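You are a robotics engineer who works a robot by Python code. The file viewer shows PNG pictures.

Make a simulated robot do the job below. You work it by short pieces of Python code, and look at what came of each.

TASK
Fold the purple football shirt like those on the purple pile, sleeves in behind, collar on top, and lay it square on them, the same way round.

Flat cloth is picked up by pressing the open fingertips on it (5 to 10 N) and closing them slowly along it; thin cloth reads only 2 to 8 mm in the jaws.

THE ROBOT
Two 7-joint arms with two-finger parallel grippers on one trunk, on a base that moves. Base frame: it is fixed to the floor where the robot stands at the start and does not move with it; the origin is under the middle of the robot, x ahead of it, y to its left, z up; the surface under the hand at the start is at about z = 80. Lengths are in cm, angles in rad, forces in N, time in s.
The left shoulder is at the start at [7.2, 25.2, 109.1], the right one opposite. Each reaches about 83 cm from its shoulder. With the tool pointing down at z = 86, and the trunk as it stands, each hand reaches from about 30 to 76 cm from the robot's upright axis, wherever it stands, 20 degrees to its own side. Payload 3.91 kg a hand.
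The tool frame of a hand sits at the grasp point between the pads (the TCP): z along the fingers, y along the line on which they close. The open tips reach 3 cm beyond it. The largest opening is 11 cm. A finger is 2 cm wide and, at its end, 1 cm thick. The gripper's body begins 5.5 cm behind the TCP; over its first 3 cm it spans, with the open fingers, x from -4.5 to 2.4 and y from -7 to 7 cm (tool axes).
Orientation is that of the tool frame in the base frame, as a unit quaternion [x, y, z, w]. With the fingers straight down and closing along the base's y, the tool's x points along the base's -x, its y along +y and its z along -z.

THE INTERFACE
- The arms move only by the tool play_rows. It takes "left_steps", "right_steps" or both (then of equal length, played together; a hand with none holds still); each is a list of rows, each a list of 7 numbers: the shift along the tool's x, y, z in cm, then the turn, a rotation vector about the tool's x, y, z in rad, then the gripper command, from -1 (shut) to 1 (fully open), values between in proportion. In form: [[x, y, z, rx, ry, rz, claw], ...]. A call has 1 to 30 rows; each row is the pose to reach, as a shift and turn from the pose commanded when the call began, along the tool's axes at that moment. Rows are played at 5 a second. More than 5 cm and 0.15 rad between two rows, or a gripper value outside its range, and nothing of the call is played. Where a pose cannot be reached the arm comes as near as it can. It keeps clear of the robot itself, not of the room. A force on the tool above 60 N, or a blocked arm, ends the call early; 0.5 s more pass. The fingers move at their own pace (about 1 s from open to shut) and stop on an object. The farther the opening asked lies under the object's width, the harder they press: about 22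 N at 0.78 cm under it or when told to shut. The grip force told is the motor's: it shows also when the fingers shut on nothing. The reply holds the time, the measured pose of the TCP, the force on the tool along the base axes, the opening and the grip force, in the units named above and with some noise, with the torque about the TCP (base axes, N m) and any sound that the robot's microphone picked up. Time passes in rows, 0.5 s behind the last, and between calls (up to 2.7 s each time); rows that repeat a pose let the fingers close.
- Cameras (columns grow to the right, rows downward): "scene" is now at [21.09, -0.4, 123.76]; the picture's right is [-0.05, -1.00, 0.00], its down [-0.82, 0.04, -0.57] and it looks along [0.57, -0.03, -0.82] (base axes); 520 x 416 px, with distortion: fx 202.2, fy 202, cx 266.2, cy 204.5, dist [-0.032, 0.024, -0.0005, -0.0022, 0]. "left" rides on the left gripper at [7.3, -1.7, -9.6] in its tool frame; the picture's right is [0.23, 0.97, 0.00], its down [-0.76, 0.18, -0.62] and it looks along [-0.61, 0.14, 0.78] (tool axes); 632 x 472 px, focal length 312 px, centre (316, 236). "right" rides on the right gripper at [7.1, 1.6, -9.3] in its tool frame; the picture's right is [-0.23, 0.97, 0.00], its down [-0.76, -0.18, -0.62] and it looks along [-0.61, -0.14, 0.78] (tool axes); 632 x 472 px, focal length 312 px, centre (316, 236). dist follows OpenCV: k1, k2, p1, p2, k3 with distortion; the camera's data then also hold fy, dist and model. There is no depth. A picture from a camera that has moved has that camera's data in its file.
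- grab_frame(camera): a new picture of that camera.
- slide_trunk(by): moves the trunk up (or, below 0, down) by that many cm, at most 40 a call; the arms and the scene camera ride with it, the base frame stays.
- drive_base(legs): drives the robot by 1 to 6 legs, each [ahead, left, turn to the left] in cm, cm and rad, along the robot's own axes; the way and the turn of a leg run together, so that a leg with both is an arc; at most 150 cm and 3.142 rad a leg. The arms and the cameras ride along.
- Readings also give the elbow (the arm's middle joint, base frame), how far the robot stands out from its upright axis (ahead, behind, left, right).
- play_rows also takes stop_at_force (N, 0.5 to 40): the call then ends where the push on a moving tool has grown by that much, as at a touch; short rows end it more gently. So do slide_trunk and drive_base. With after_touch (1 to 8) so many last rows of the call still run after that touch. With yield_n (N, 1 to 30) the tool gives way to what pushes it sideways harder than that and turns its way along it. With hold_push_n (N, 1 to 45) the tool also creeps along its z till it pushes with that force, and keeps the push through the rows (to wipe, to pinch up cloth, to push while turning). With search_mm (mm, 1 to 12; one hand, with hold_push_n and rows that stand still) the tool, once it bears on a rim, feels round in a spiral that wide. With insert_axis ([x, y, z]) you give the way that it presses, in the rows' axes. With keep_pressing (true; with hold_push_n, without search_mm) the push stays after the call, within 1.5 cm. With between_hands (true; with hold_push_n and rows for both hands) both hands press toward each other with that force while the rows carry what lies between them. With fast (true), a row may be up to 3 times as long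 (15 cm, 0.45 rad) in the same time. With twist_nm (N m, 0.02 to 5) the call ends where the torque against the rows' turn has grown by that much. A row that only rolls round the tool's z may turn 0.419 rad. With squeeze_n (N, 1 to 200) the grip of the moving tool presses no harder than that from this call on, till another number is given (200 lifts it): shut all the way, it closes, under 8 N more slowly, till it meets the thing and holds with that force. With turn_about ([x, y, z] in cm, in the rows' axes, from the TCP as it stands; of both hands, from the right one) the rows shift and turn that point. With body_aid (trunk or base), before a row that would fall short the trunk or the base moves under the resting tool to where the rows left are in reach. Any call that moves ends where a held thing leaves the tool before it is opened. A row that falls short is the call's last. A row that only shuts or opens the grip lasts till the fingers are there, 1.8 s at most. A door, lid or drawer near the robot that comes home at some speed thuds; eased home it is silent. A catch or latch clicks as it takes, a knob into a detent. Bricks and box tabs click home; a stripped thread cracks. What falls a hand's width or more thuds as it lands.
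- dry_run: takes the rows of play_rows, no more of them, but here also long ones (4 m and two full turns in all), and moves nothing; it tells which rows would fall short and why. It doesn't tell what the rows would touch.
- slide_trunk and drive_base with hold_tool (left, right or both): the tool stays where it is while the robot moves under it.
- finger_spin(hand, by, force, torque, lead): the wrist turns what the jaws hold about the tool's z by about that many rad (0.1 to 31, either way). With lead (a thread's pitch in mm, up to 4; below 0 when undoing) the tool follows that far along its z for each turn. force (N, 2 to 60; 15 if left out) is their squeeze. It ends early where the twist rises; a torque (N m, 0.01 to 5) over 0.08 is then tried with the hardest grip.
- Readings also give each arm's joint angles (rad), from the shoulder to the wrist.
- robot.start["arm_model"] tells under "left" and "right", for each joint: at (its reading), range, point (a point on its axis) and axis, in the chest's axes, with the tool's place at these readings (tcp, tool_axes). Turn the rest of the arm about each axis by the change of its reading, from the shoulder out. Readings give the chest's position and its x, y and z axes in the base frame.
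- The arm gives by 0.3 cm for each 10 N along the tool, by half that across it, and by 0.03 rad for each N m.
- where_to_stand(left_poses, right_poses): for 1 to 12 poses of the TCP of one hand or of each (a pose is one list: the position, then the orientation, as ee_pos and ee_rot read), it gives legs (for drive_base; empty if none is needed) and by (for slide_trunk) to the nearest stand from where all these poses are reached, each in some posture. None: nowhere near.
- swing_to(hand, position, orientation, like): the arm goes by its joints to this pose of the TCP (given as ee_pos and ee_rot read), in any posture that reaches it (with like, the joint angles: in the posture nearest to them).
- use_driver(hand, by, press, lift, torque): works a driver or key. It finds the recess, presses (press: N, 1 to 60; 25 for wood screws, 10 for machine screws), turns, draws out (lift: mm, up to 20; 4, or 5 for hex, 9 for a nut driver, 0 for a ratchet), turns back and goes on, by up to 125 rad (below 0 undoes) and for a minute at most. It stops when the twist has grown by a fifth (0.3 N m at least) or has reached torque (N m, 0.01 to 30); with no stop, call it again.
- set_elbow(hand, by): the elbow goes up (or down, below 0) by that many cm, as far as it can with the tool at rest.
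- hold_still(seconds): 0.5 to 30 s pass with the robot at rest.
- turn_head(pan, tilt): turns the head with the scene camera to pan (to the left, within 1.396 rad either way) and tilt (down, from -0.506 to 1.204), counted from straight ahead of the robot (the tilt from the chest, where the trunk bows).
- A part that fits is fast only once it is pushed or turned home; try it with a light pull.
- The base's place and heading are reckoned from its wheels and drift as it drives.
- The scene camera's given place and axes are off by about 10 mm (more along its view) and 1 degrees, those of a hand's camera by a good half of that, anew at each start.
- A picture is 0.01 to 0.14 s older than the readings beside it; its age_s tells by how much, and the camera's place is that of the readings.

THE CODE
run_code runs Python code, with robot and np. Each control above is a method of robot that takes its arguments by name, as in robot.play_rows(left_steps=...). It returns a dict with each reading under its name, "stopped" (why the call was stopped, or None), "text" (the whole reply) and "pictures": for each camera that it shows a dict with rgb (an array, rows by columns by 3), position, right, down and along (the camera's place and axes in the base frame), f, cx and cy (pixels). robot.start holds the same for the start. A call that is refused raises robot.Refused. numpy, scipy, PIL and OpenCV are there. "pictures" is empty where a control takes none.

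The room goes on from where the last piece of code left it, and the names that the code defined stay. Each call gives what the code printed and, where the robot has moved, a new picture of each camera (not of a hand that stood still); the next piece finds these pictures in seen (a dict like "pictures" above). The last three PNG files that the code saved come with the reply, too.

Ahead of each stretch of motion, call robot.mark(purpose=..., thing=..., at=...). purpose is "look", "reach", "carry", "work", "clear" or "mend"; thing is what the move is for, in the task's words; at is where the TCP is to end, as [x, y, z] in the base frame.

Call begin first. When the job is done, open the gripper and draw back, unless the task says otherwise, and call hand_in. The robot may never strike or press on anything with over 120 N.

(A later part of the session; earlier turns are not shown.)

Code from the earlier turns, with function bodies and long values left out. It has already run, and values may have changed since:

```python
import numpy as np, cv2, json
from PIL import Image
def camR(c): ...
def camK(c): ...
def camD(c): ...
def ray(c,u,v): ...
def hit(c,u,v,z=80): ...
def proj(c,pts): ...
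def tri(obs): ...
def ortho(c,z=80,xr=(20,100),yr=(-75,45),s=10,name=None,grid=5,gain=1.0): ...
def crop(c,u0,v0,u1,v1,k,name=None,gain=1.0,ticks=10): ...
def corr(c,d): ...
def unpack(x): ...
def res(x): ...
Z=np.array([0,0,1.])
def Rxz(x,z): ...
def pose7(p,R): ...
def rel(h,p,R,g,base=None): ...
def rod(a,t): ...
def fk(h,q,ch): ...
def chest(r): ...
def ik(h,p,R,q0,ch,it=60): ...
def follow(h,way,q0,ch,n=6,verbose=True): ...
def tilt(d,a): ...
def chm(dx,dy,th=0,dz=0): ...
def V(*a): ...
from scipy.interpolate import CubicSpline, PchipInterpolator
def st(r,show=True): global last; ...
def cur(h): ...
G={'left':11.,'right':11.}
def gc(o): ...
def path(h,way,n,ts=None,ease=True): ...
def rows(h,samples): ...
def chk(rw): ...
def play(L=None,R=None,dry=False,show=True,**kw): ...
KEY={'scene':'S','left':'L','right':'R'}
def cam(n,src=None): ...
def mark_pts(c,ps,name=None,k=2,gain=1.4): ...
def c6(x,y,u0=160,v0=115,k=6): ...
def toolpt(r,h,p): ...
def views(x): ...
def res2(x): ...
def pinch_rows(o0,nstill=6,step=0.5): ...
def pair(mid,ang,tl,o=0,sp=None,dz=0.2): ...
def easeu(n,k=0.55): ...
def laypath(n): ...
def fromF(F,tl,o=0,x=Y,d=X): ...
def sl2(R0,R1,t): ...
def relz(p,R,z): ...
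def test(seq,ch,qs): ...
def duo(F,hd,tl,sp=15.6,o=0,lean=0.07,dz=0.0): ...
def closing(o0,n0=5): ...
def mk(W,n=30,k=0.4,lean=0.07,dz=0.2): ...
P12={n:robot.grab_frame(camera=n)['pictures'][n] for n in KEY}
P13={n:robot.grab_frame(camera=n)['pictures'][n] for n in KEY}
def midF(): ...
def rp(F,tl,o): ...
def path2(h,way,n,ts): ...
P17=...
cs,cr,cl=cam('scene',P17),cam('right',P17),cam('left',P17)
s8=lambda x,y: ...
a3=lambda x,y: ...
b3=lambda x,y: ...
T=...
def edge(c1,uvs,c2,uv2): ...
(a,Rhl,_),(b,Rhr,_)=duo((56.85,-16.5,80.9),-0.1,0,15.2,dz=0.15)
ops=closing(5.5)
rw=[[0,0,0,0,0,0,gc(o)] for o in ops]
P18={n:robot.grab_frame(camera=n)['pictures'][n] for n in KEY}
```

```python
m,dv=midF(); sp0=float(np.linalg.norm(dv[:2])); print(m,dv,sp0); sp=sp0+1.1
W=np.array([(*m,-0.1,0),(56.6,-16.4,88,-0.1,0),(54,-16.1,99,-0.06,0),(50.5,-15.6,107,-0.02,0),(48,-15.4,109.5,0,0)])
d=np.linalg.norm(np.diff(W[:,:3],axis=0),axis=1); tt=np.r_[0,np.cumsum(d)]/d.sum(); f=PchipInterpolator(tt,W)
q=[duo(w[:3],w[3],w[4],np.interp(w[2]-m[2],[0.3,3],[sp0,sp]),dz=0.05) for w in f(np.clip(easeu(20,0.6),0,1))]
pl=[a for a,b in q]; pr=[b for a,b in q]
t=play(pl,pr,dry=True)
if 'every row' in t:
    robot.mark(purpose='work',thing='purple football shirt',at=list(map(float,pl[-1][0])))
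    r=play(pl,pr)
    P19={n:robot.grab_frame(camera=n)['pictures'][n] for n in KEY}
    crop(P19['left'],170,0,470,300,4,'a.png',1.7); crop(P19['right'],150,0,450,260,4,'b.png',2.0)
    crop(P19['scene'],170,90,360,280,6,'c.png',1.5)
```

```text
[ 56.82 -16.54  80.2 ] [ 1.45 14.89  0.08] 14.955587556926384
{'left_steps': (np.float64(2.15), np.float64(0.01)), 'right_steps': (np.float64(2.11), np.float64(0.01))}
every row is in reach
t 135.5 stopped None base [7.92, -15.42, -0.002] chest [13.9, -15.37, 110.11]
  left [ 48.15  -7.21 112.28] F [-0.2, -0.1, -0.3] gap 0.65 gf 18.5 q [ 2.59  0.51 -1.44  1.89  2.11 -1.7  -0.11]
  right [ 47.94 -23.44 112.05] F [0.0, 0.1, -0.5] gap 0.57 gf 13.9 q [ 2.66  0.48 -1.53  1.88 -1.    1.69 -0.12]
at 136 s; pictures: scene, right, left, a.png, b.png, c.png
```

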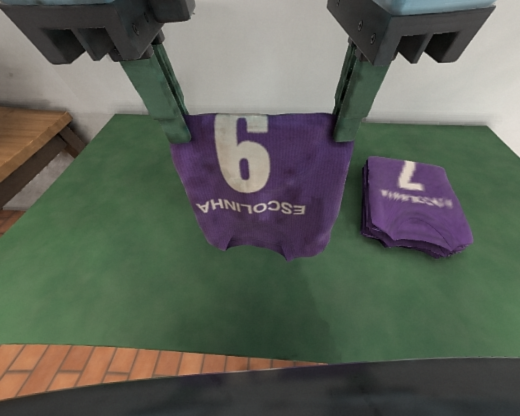

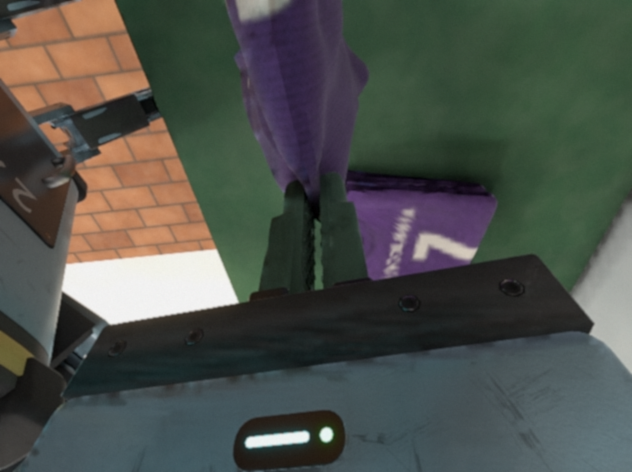

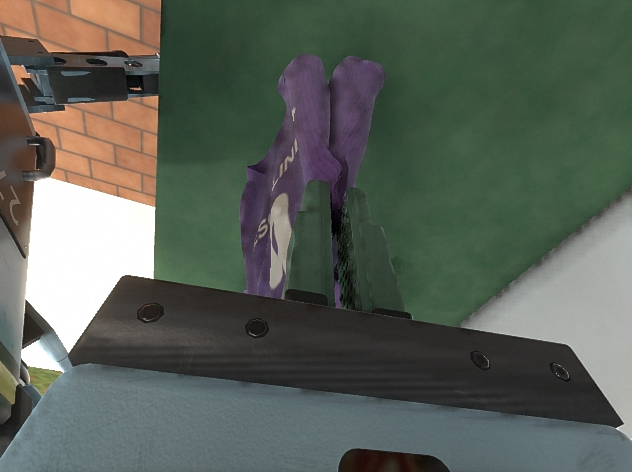

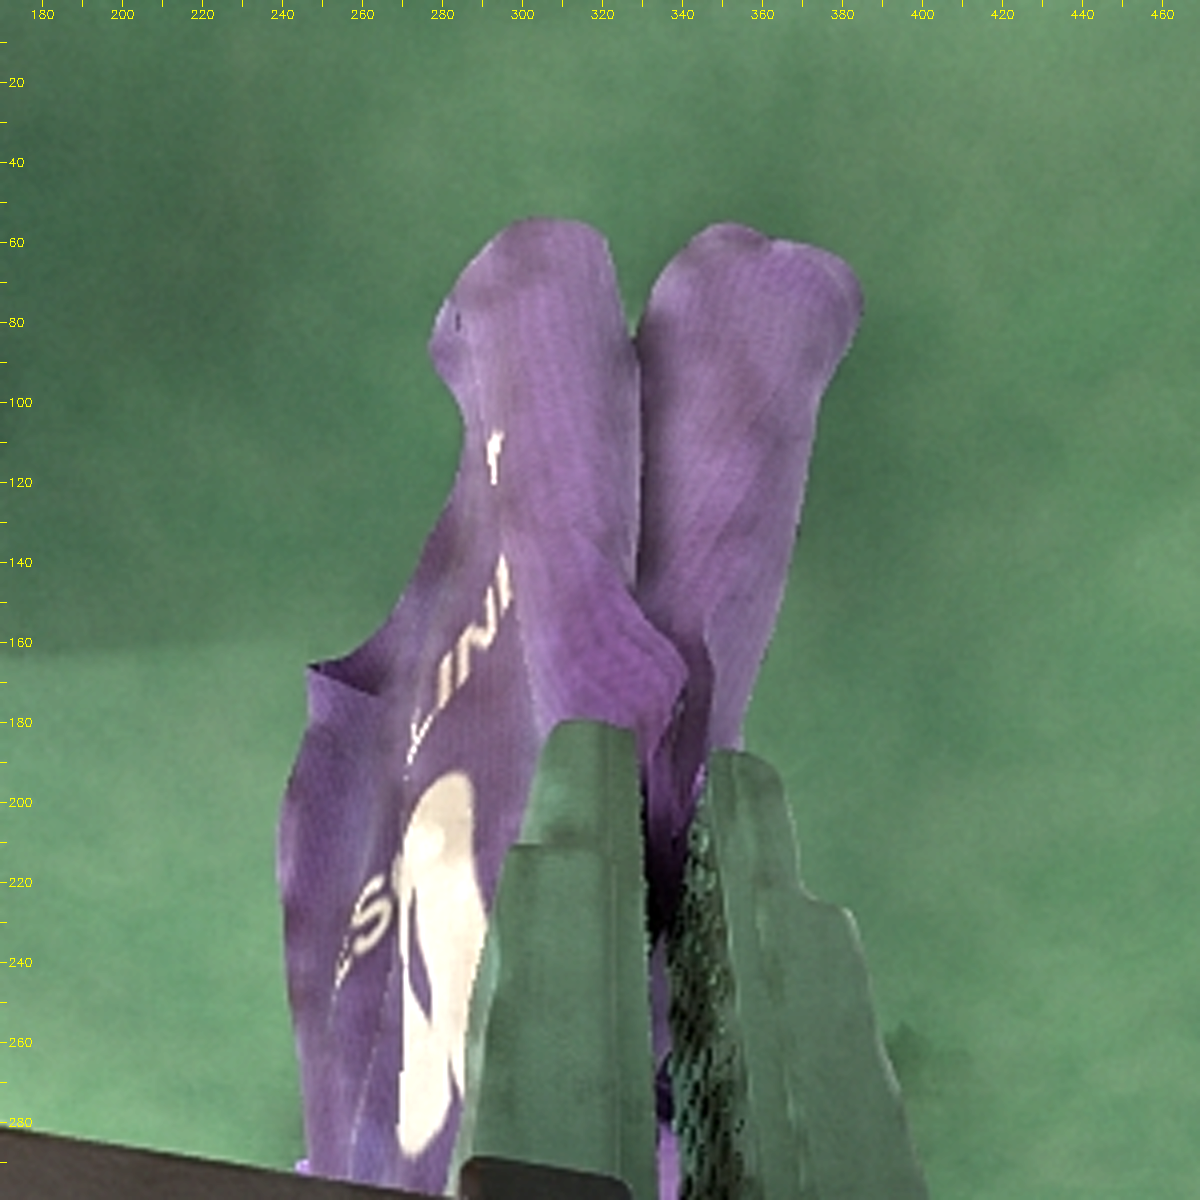

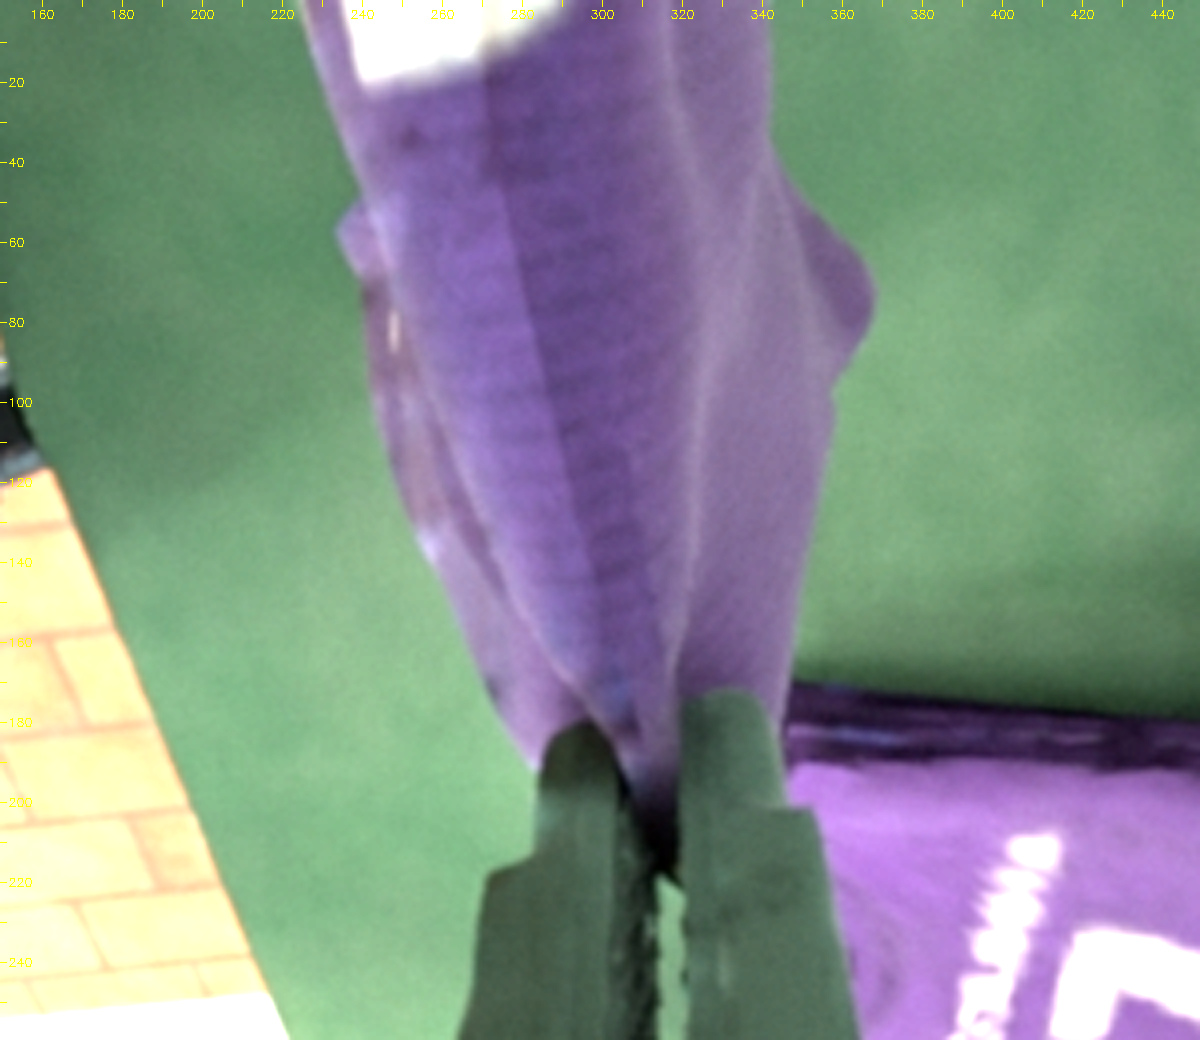

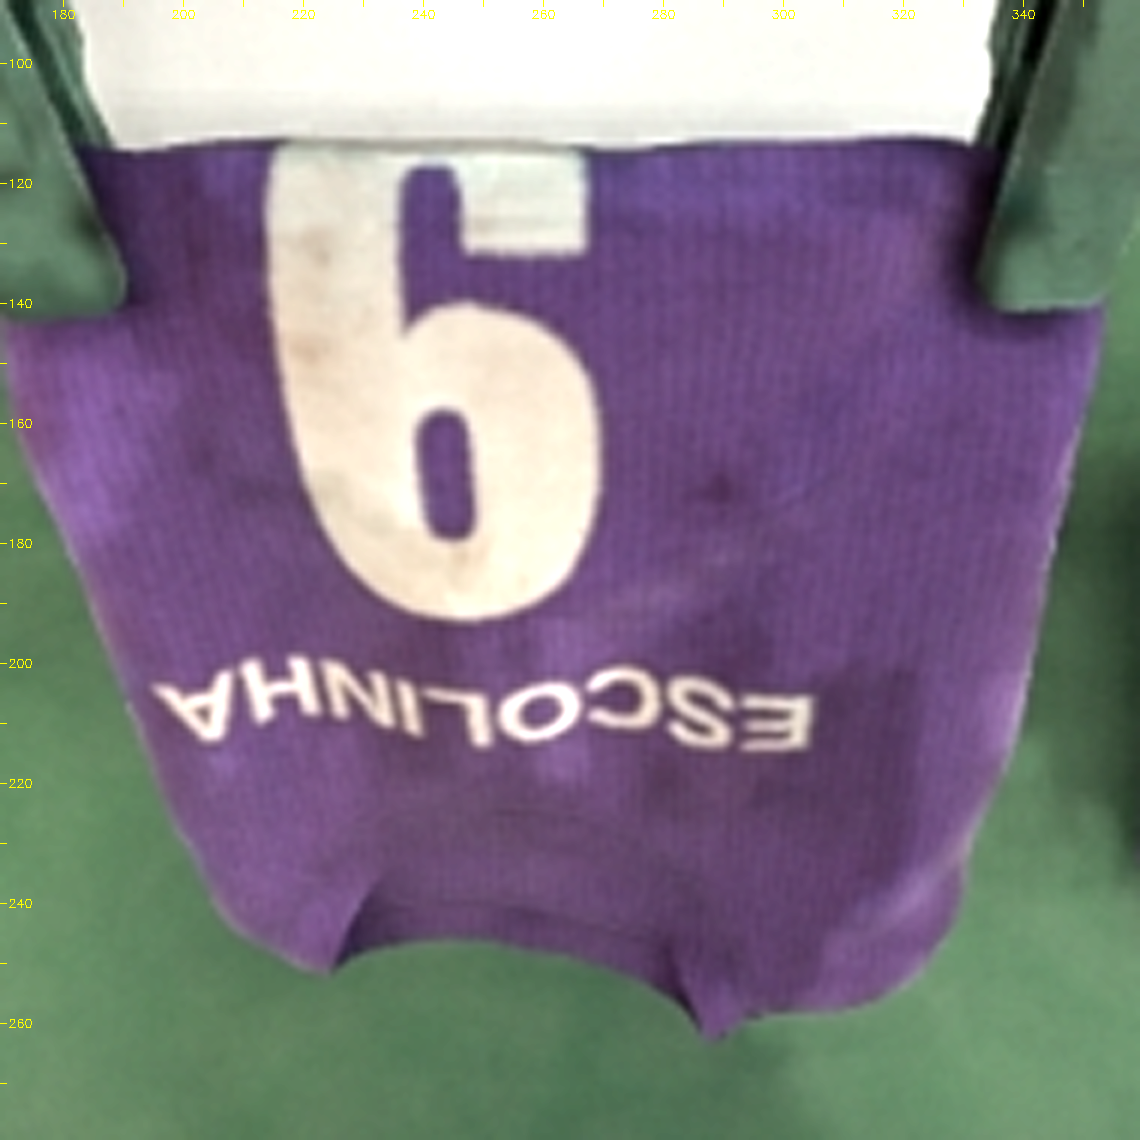

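```python
cs,cr,cl=cam('scene',P19),cam('right',P19),cam('left',P19)
print('collar tip R',tri([(cs,288,263),(cl,246.5,166)]),tri([(cs,288,263),(cr,234,57)]))
print('collar tip L',tri([(cs,224.5,251.5),(cl,277,86)]))
for z in(90,91,92): print(z,'hem L',hit(cl,350,56,z),hit(cl,385,75,z),hit(cl,330,83,z),'hem R',hit(cr,368,74,z))
views_=[(cs,1.4),(cam('right',P13),1.8),(cam('right',P12),1.8)]
Image.fromarray(np.hstack([ortho(c,85.2,(38,74),(-66,-32),14,gain=g) for c,g in views_])).save('a.png')
crop(P19['scene'],350,145,485,268,9,'b.png',1.5)
crop(P13['right'],420,85,590,210,7,'c.png',1.8)
```

```text
collar tip R (array([ 41.16, -19.24,  88.88]), [0.04961285663616126, 0.049612856636163626]) (array([ 41.29, -19.12,  88.62]), [0.18475566616939784, 0.18475566616939507])
collar tip L (array([43.35, -8.96, 90.31]), [0.09942133431791694, 0.099421334317919])
90 hem L [49.39 -5.07 90.  ] [53.   -5.79 90.  ] [48.24 -7.67 90.  ] hem R [ 53.36 -23.06  90.  ]
91 hem L [49.27 -4.87 91.  ] [52.77 -5.57 91.  ] [48.16 -7.39 91.  ] hem R [ 53.25 -22.83  91.  ]
92 hem L [49.15 -4.67 92.  ] [52.53 -5.35 92.  ] [48.08 -7.11 92.  ] hem R [ 53.14 -22.6   92.  ]
at 136 s; pictures: a.png, b.png, c.png
```

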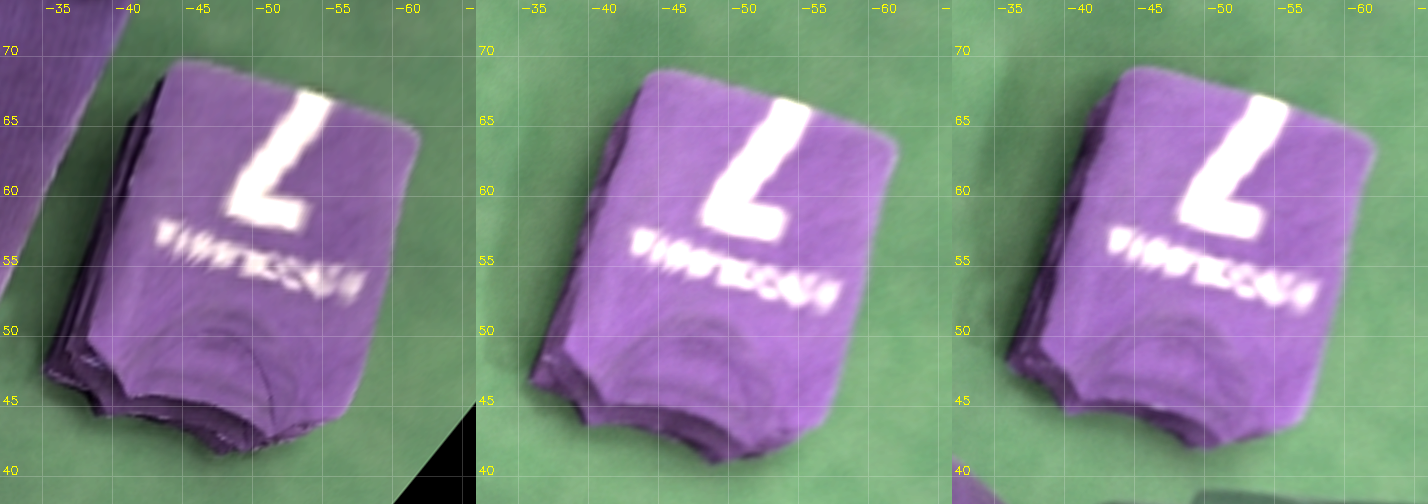

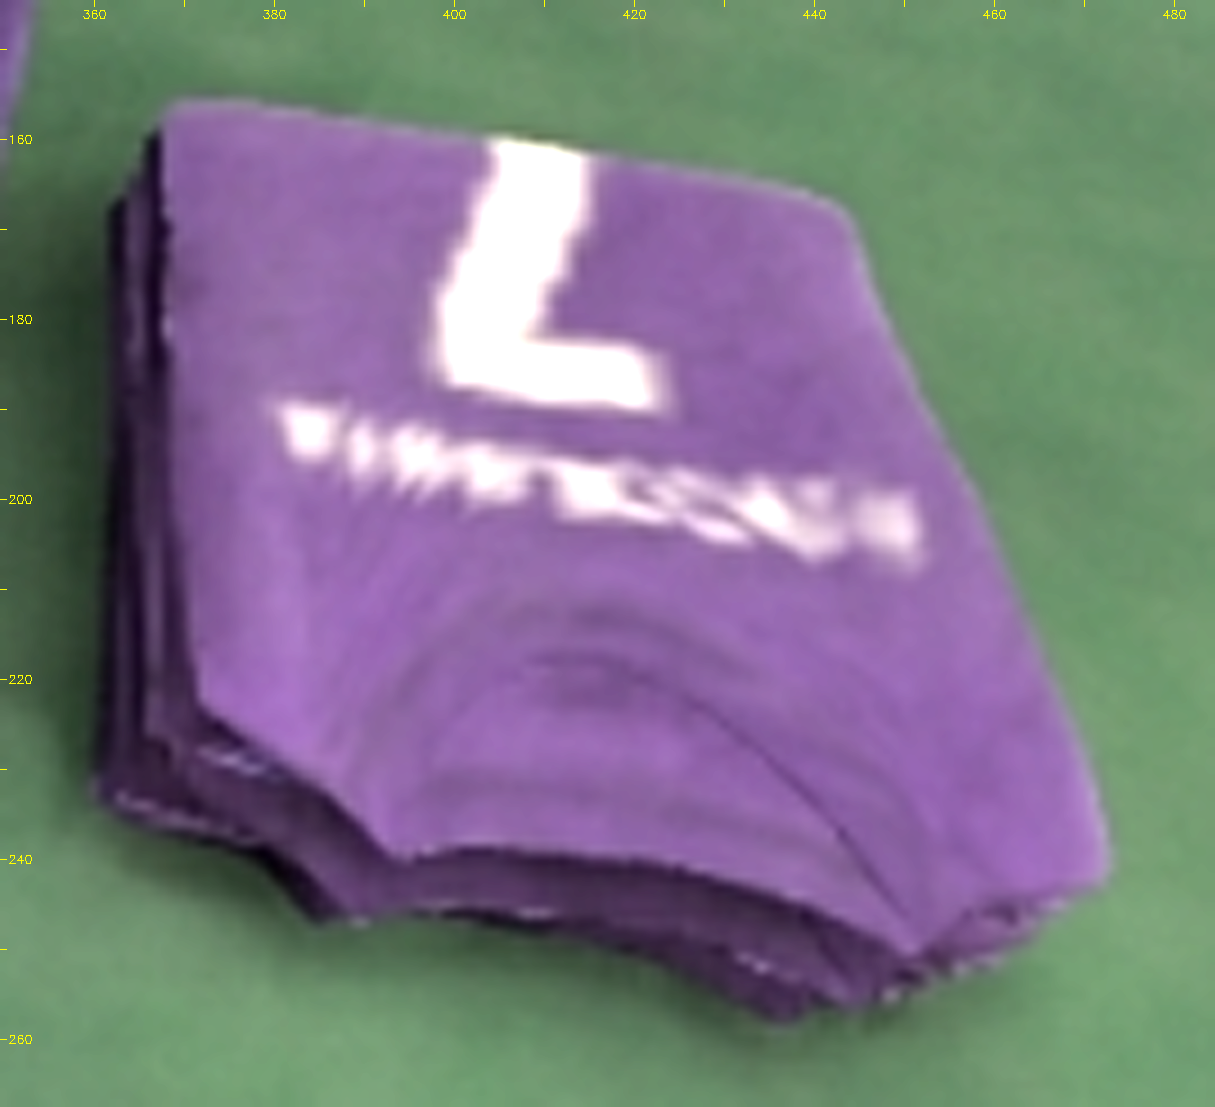

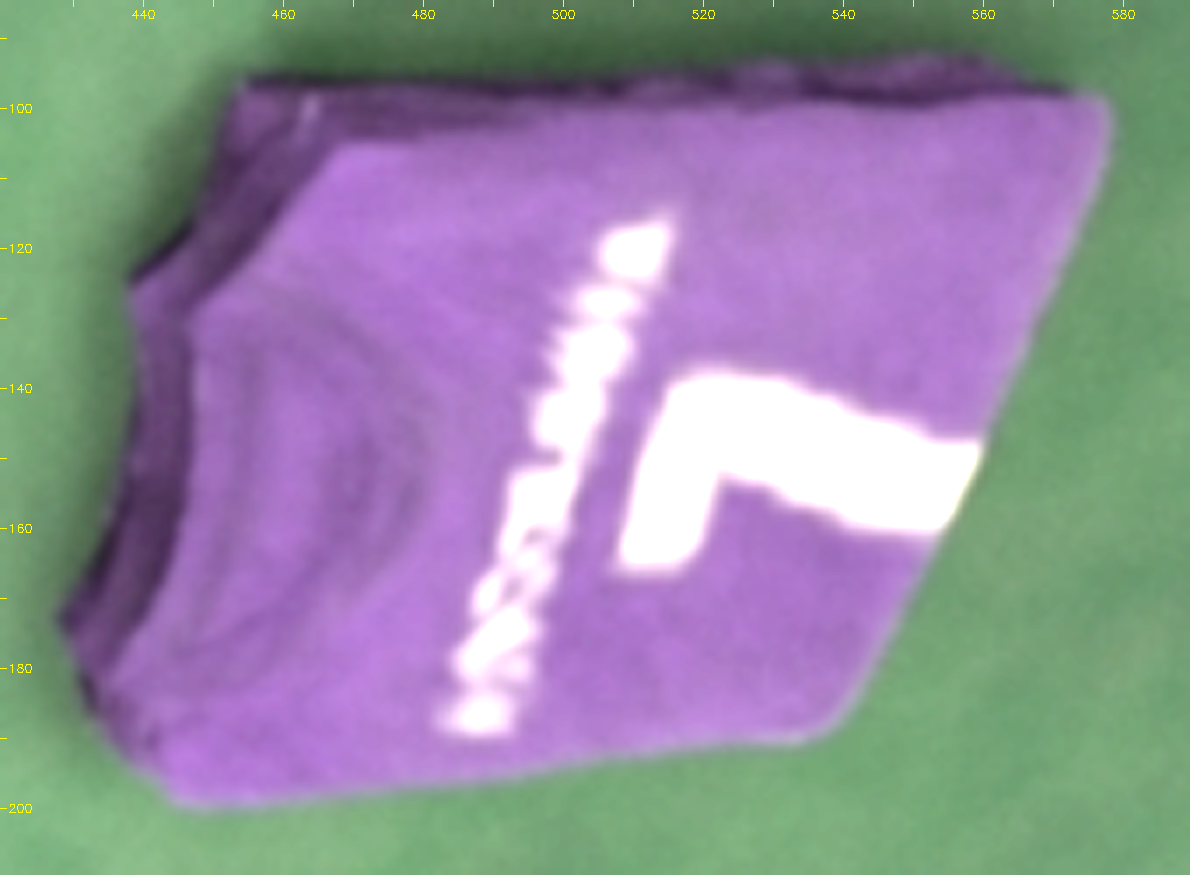

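```python
crop(P19['left'],0,0,200,400,3,'a.png',1.5); crop(P19['right'],0,0,220,400,3,'b.png',1.8)
print('bracket',tri([(cl,52,160),(cr,86,188)]),tri([(cl,45,160),(cr,72,180)]))
for z in (75,80,85,90): print(z,hit(cl,54,158,z),hit(cr,88,188,z),hit(cl,30,230,z))
for z in (0,30,45): print(z,hit(cl,158,75,z),hit(cl,25,75,z),hit(cr,155,100,z))
```

```text
bracket (array([ 11.33, -30.59,  80.78]), [0.3569505125309578, 0.35695051253096366]) (array([ 13.79, -27.73,  84.66]), [0.22109899180927495, 0.22109899180928888])
75 [  7.43 -34.29  75.  ] [  5.79 -32.94  75.  ] [ -2.83 -53.62  75.  ]
80 [ 11.54 -30.49  80.  ] [ 10.41 -31.1   80.  ] [  2.38 -47.74  80.  ]
85 [ 15.65 -26.69  85.  ] [ 15.04 -29.26  85.  ] [  7.59 -41.86  85.  ]
90 [ 19.75 -22.88  90.  ] [ 19.66 -27.42  90.  ] [ 12.8  -35.98  90.  ]
0 [ -5.65 -44.94   0.  ] [-53.62 -56.65   0.  ] [-14.65 -34.18   0.  ]
30 [  7.02 -33.57  30.  ] [-29.12 -42.39  30.  ] [  1.11 -29.6   30.  ]
45 [ 13.35 -27.89  45.  ] [-16.87 -35.27  45.  ] [  9.   -27.31  45.  ]
at 136 s; pictures: a.png, b.png
```

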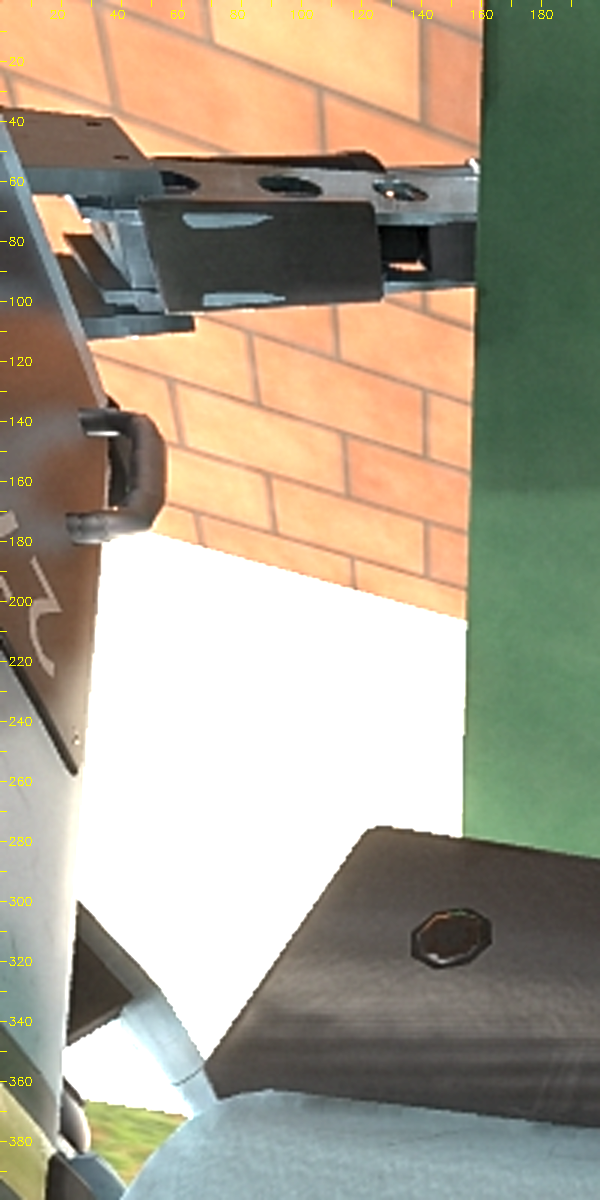

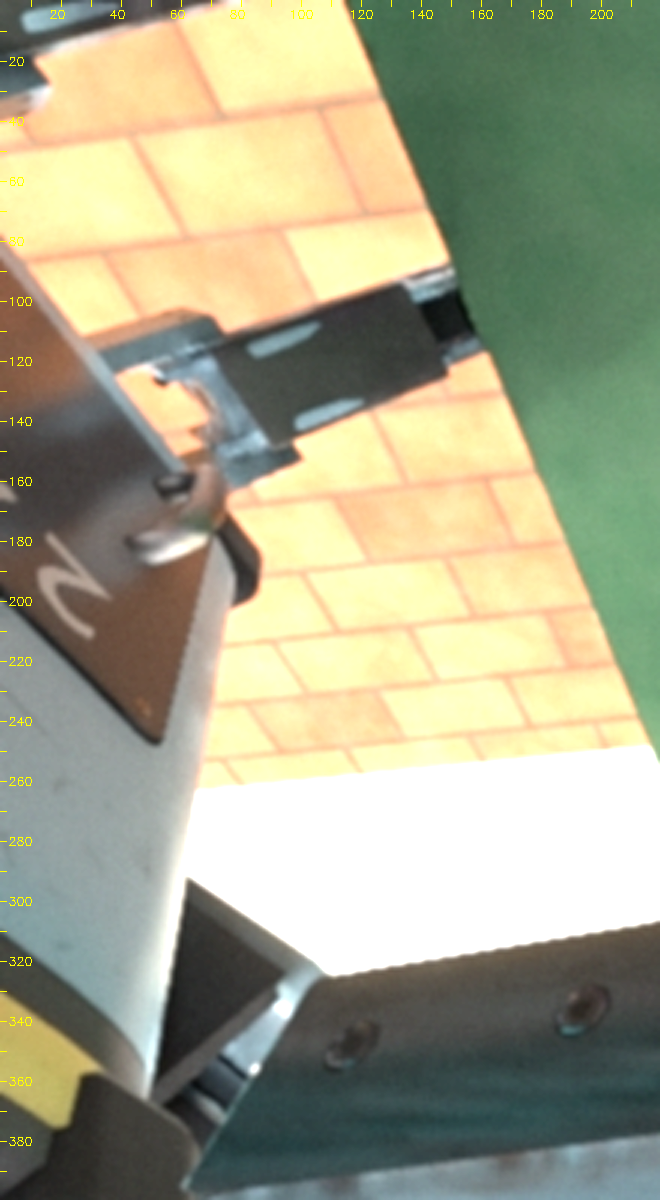

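```python
Pn=V(46.8,-47.45,85.2); hp=-0.27; du=V(np.cos(hp),np.sin(hp),0); dl=V(-du[1],du[0],0)
robot.mark(purpose='carry',thing='purple football shirt',at=list(map(float,Pn+2.5*du+8*dl+27*Z)))
r=st(robot.drive_base(legs=[[5.5,-21.5,-0.268]]))
m,dv=midF(); print(m,'u,v',(m-Pn)@du,(m-Pn)@dl,np.arctan2(-dv[0],dv[1]))
P20={n:robot.grab_frame(camera=n)['pictures'][n] for n in KEY}
crop(P20['scene'],160,90,370,290,5,'c.png',1.5)
def ortho2(c,z,ur=(-12,28),vr=(-16,16),s=20,gain=1.5,box=True):
    us=np.arange(ur[1],ur[0],-1/s); vs=np.arange(vr[1],vr[0],-1/s); Vv,U=np.meshgrid(vs,us)
    p=Pn+U.reshape(-1,1)*du+Vv.reshape(-1,1)*dl; p[:,2]=z
    uv=proj(c,p).astype(np.float32); im=cv2.remap(c['rgb'],uv[:,0].reshape(U.shape),uv[:,1].reshape(U.shape),cv2.INTER_CUBIC)
    im=np.clip(im*gain,0,255).astype(np.uint8); px=lambda u,v:(int((vr[1]-v)*s),int((ur[1]-u)*s))
    if box: cv2.polylines(im,[np.array([px(*q) for q in[(20.8,9.6),(20.8,-9.6),(0,-9.6),(-3,-5),(-3,5.5),(0,9.6)]])],True,(255,255,0),1)
    for u in range(-10,ur[1],5): cv2.putText(im,f'-{u}',(0,px(u,0)[1]+4),0,.4,(255,255,255),1)
    for v in range(-15,vr[1],5): cv2.putText(im,f'|{v}',(px(0,v)[0]-2,12),0,.4,(255,255,255),1)
    return im
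Image.fromarray(np.hstack([ortho2(cam('left',P20),85.2),ortho2(cam('right',P20),85.2,gain=1.9)])).save('a.png')
```

```text
t 139.0 stopped None base [11.12, -37.26, -0.258] chest [16.48, -38.44, 110.13]
  left [ 51.62 -39.31 112.26] F [-0.4, -0.1, -0.5] gap 0.65 gf 18.3 q [ 2.59  0.51 -1.44  1.89  2.11 -1.7  -0.1 ]
  right [ 47.31 -54.94 112.09] F [0.2, 0.4, -0.4] gap 0.57 gf 13.4 q [ 2.66  0.48 -1.53  1.88 -1.    1.69 -0.12]
[ 49.44 -47.22 109.18] u,v 2.483462837722523 0.921528740804838 -0.2670204736608526
at 140 s; pictures: scene, right, left, c.png, a.png
```

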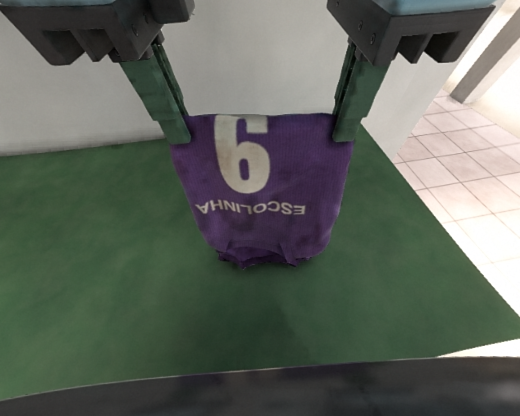

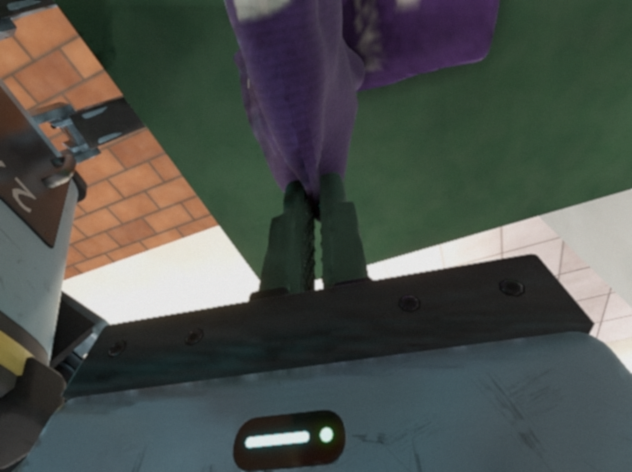

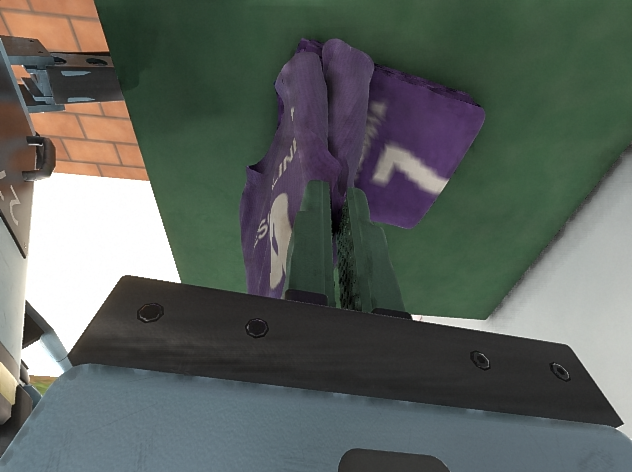

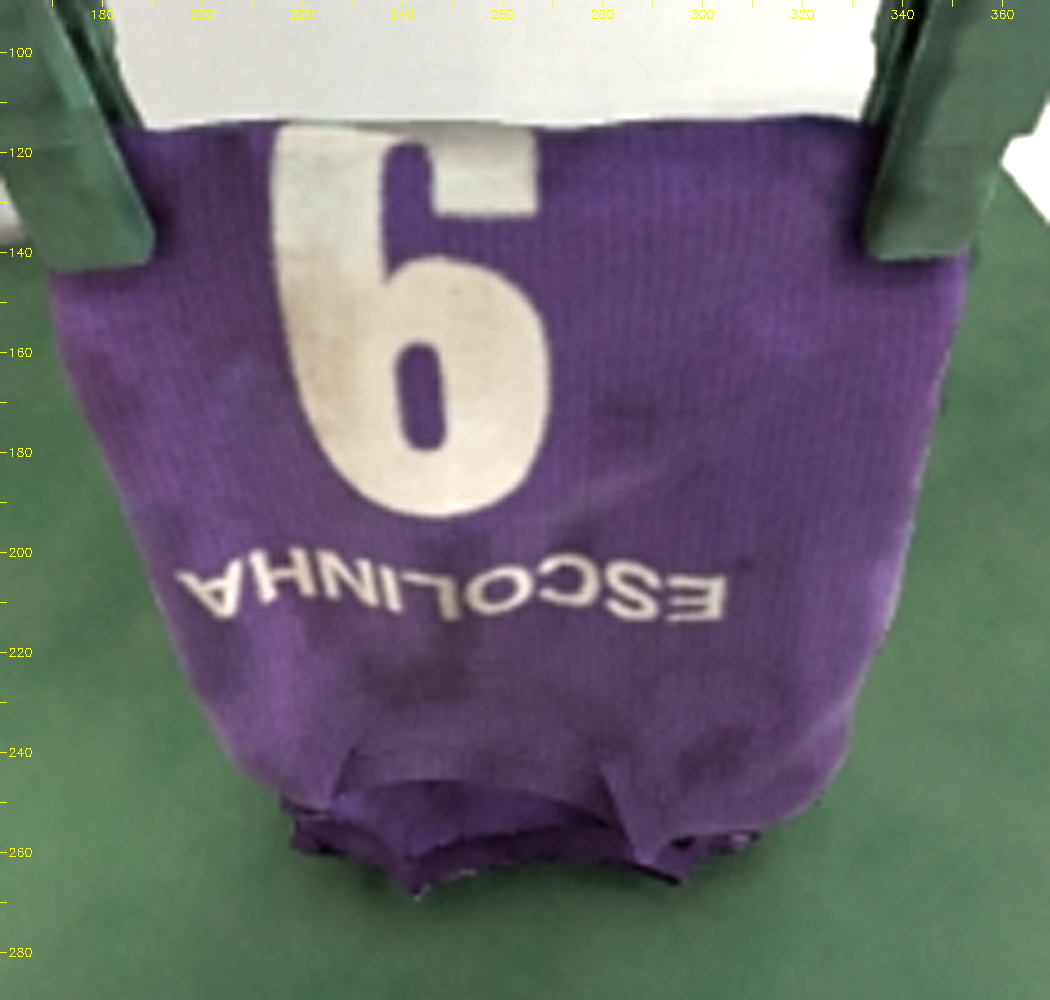

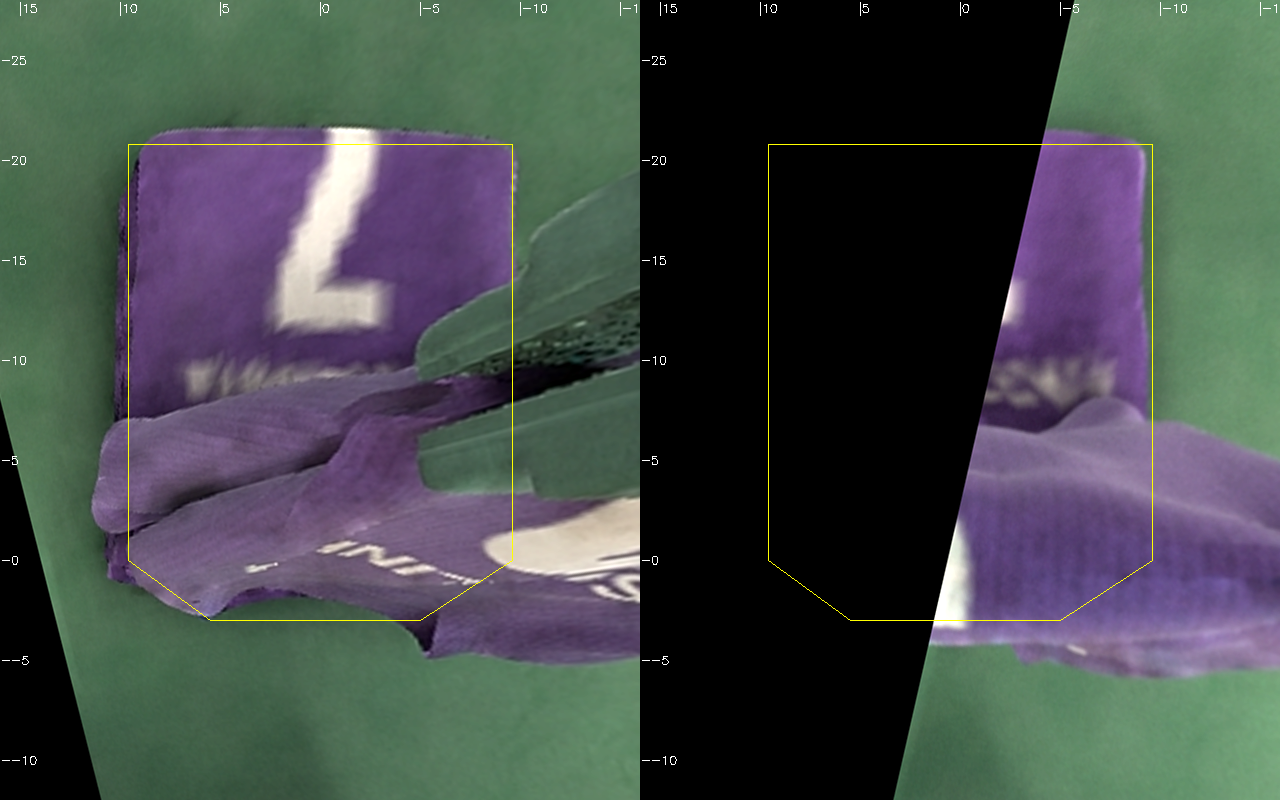

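```python
def PF(u,v,h): return Pn+u*du+v*dl+h*Z
for te in(-0.62,-0.56,-0.5,-0.42):
    W=[(*m,-0.267,0),(*PF(0,-0.5,21),-0.26,-0.12),(*PF(-0.7,-1.0,18.2),-0.255,-0.15),(*PF(2.8,-1.0,17.7),-0.255,-0.15),(*PF(7.7,-0.8,16.3),-0.255,-0.2),(*PF(12.2,-0.6,13),-0.255,-0.3),(*PF(15.6,-0.4,8.8),-0.255,te*.75),(*PF(17.8,-0.3,4.8),-0.255,te*.92),(*PF(18.7,-0.25,1.9),-0.255,te)]
    pl,pr=mk(W,28,k=0.5,dz=0.1); t=play(pl,pr,dry=True)
    if 'every row' in t: break
print(te)
if 'every row' in t:
    robot.mark(purpose='carry',thing='purple football shirt',at=list(map(float,pl[-1][0])))
    r=play(pl,pr)
    P21={n:robot.grab_frame(camera=n)['pictures'][n] for n in KEY}
    Image.fromarray(ortho2(cam('scene',P21),87.0,s=24)).save('c.png')
    crop(P21['left'],0,40,480,340,3,'a.png',1.6); crop(P21['right'],0,0,480,300,3,'b.png',2.0)
```

```text
{'left_steps': (np.float64(1.7), np.float64(0.049)), 'right_steps': (np.float64(1.7), np.float64(0.049))}
every row is in reach
-0.62
t 146.7 stopped None base [11.13, -37.3, -0.26] chest [16.47, -38.54, 110.16]
  left [ 68.59 -45.15  89.6 ] F [-0.4, -0.6, 1.7] gap 0.63 gf 18.2 q [ 2.05 -0.04 -1.65  0.47  2.   -1.98 -0.96]
  right [ 64.37 -60.96  89.51] F [-0.4, -0.1, 1.4] gap 0.57 gf 13.6 q [ 2.08 -0.02 -1.75  0.5  -1.11  2.   -1.02]
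at 149 s; pictures: scene, right, left, c.png, a.png, b.png
```

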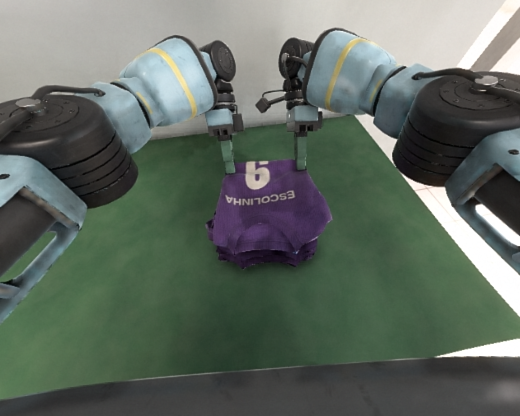

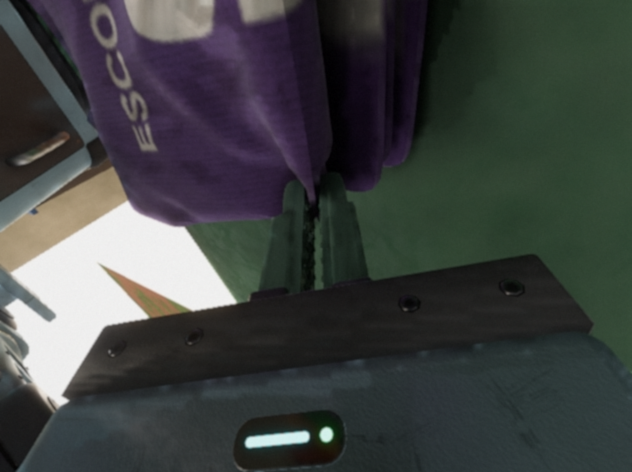

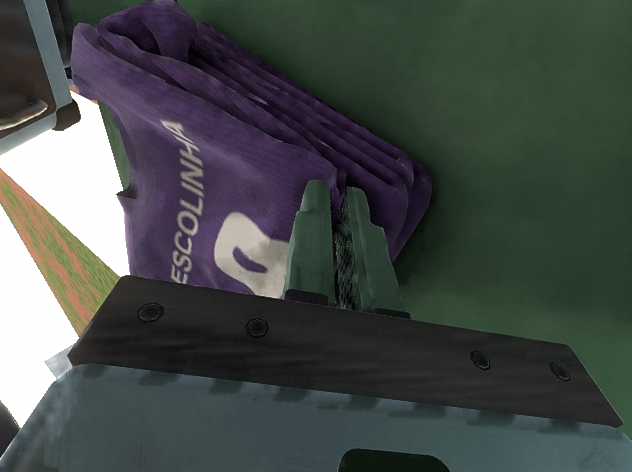

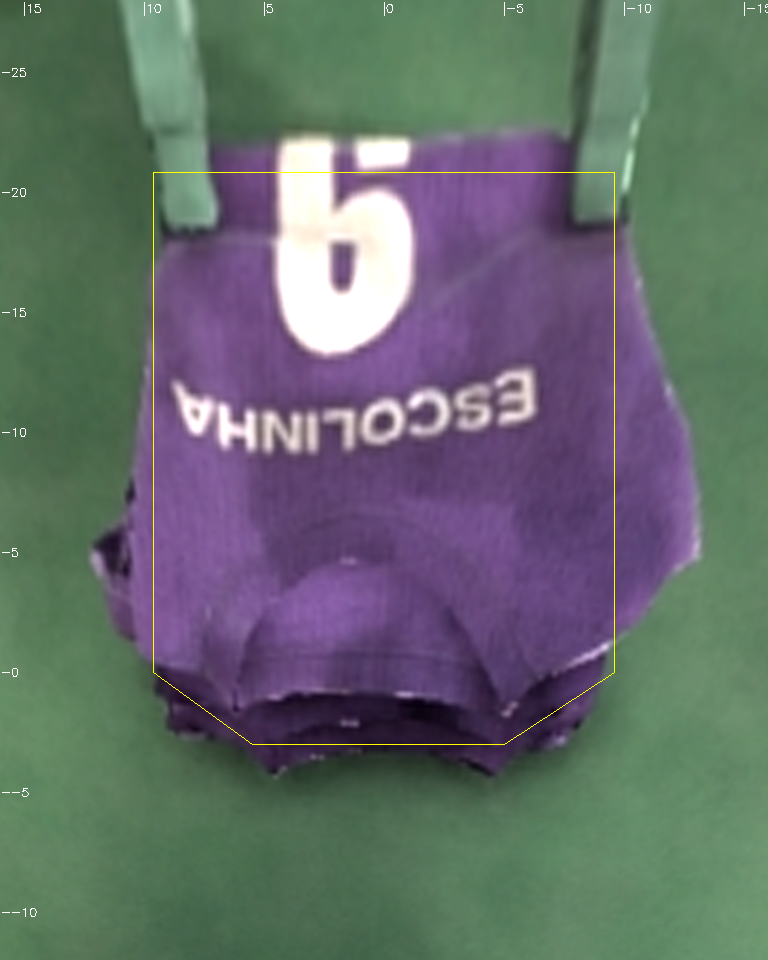

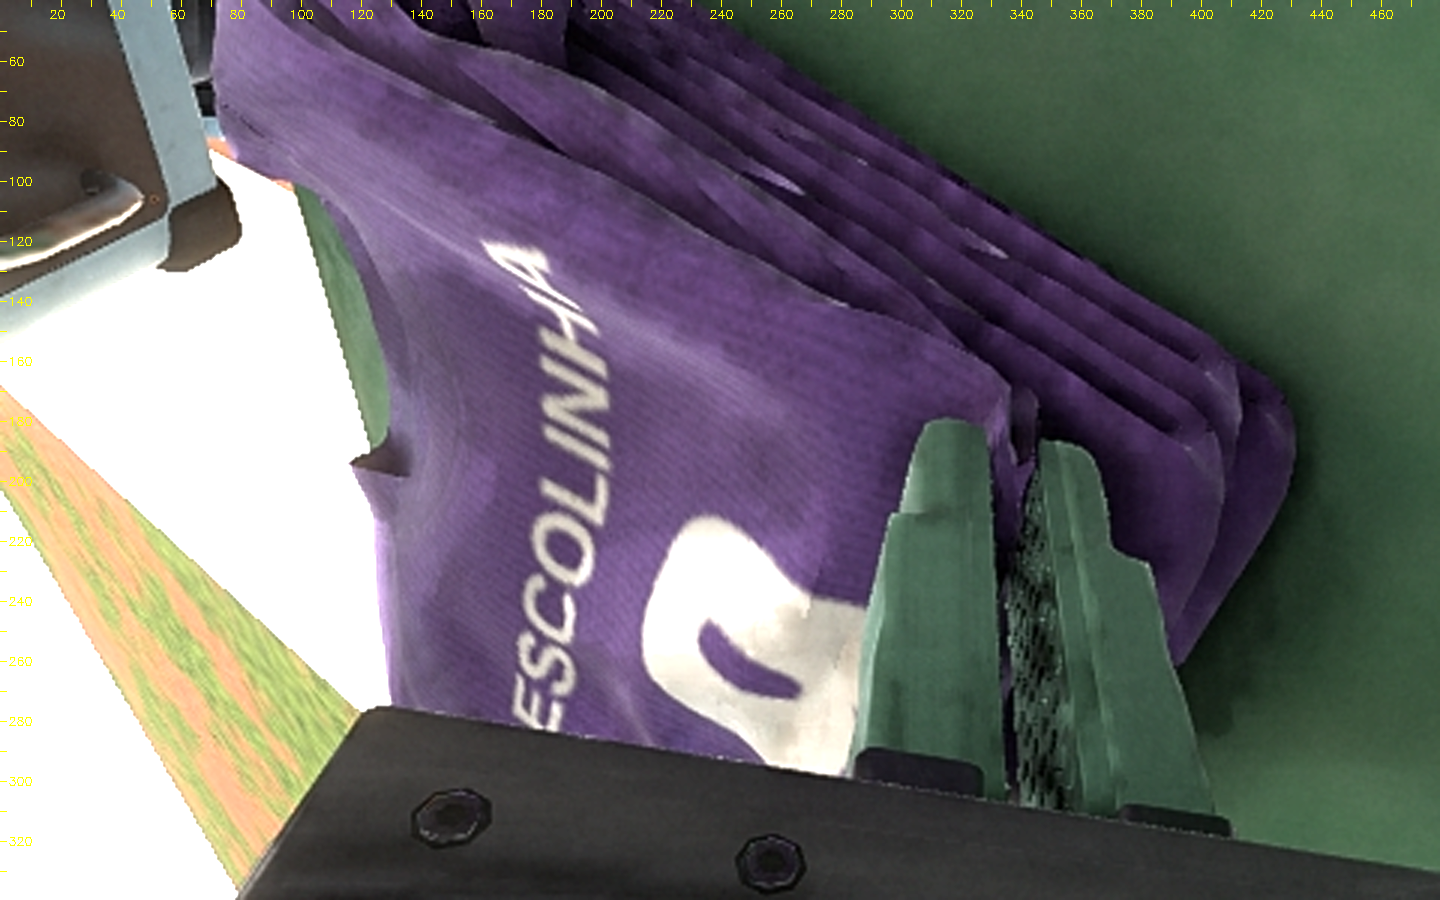

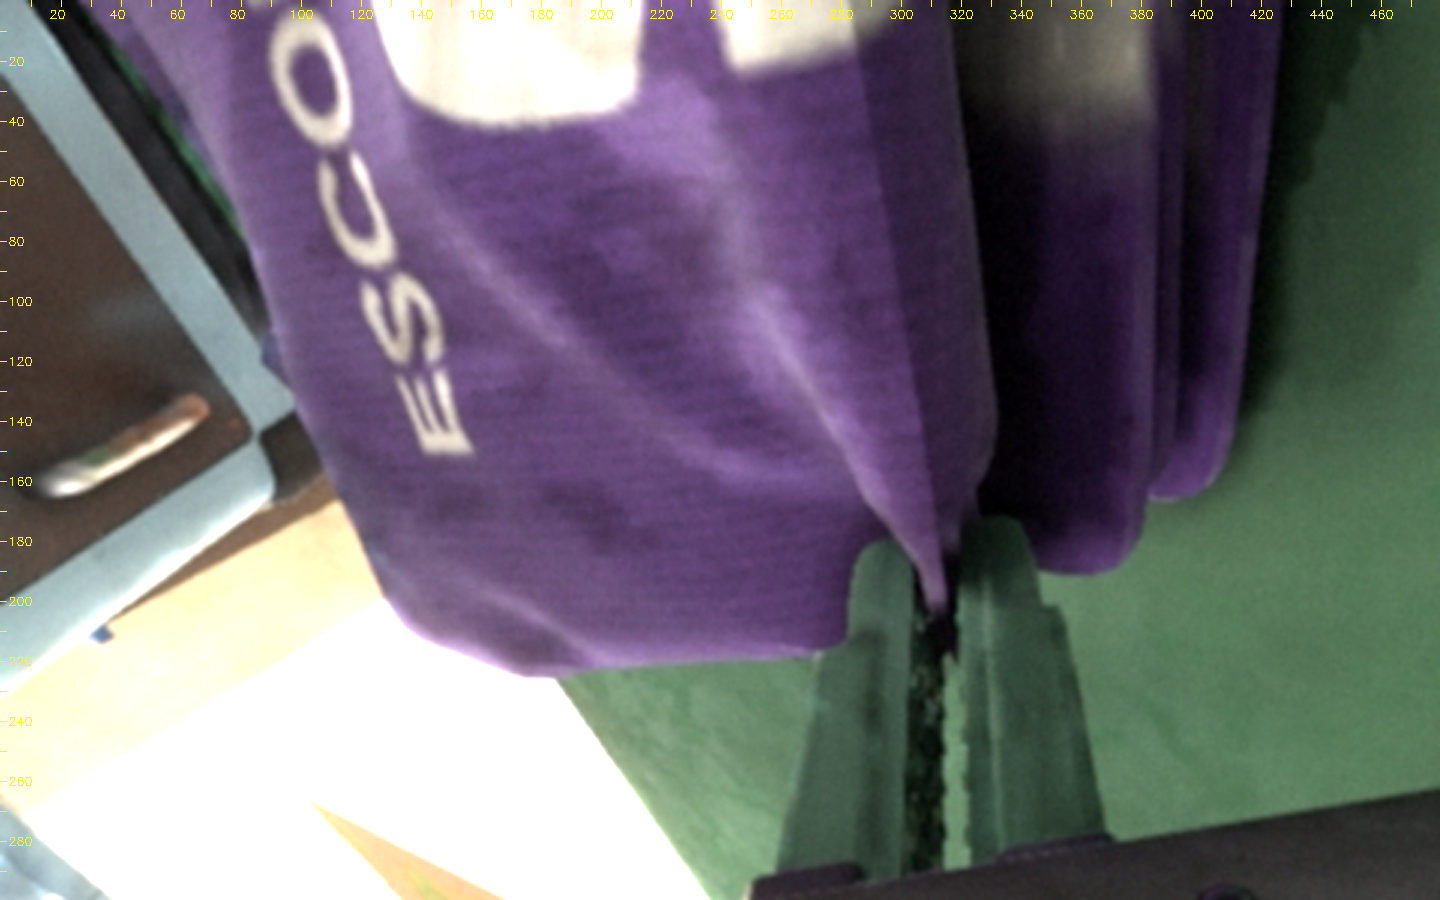

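```python
cs,cr,cl=cam('scene',P21),cam('right',P21),cam('left',P21)
crop(P21['left'],50,0,330,220,5,'a.png',2.0)
crop(P21['scene'],195,150,345,280,8,'c.png',1.6)
def uvh(p): q=p-Pn; return V(q@du,q@dl,q[2]).round(1)
T={'A foot':[(cs,225.5,194.5),(cl,180,121)],'E foot':[(cs,293,190.5),(cr,157,150.5)],'E top':[(cs,295.5,198),(cr,141,150)],'colR':[(cs,296,251),(cl,116,193.5)],'9hole':[(cs,256.5,181.5),(cl,234,246)],'shR':[(cs,332,220),(cr,133,208)],'shR2':[(cs,329,203),(cr,178,224)]}
for k,v in T.items(): p,e=tri(v); print(k,uvh(p),np.round(e,2))
```

```text
A foot [10.3  8.2  4.1] [0.12 0.12]
E foot [10.5 -5.6  4.3] [0.1 0.1]
E top [ 8.5 -5.8  4.3] [0.17 0.17]
colR [-1.9 -4.8  2.6] [0.09 0.09]
9hole [14.1  1.8  3.4] [0.01 0.01]
shR [  2.5 -11.2   5.1] [0.53 0.53]
shR2 [  6.8 -12.    4.3] [0.33 0.33]
at 149 s; pictures: a.png, c.png
```

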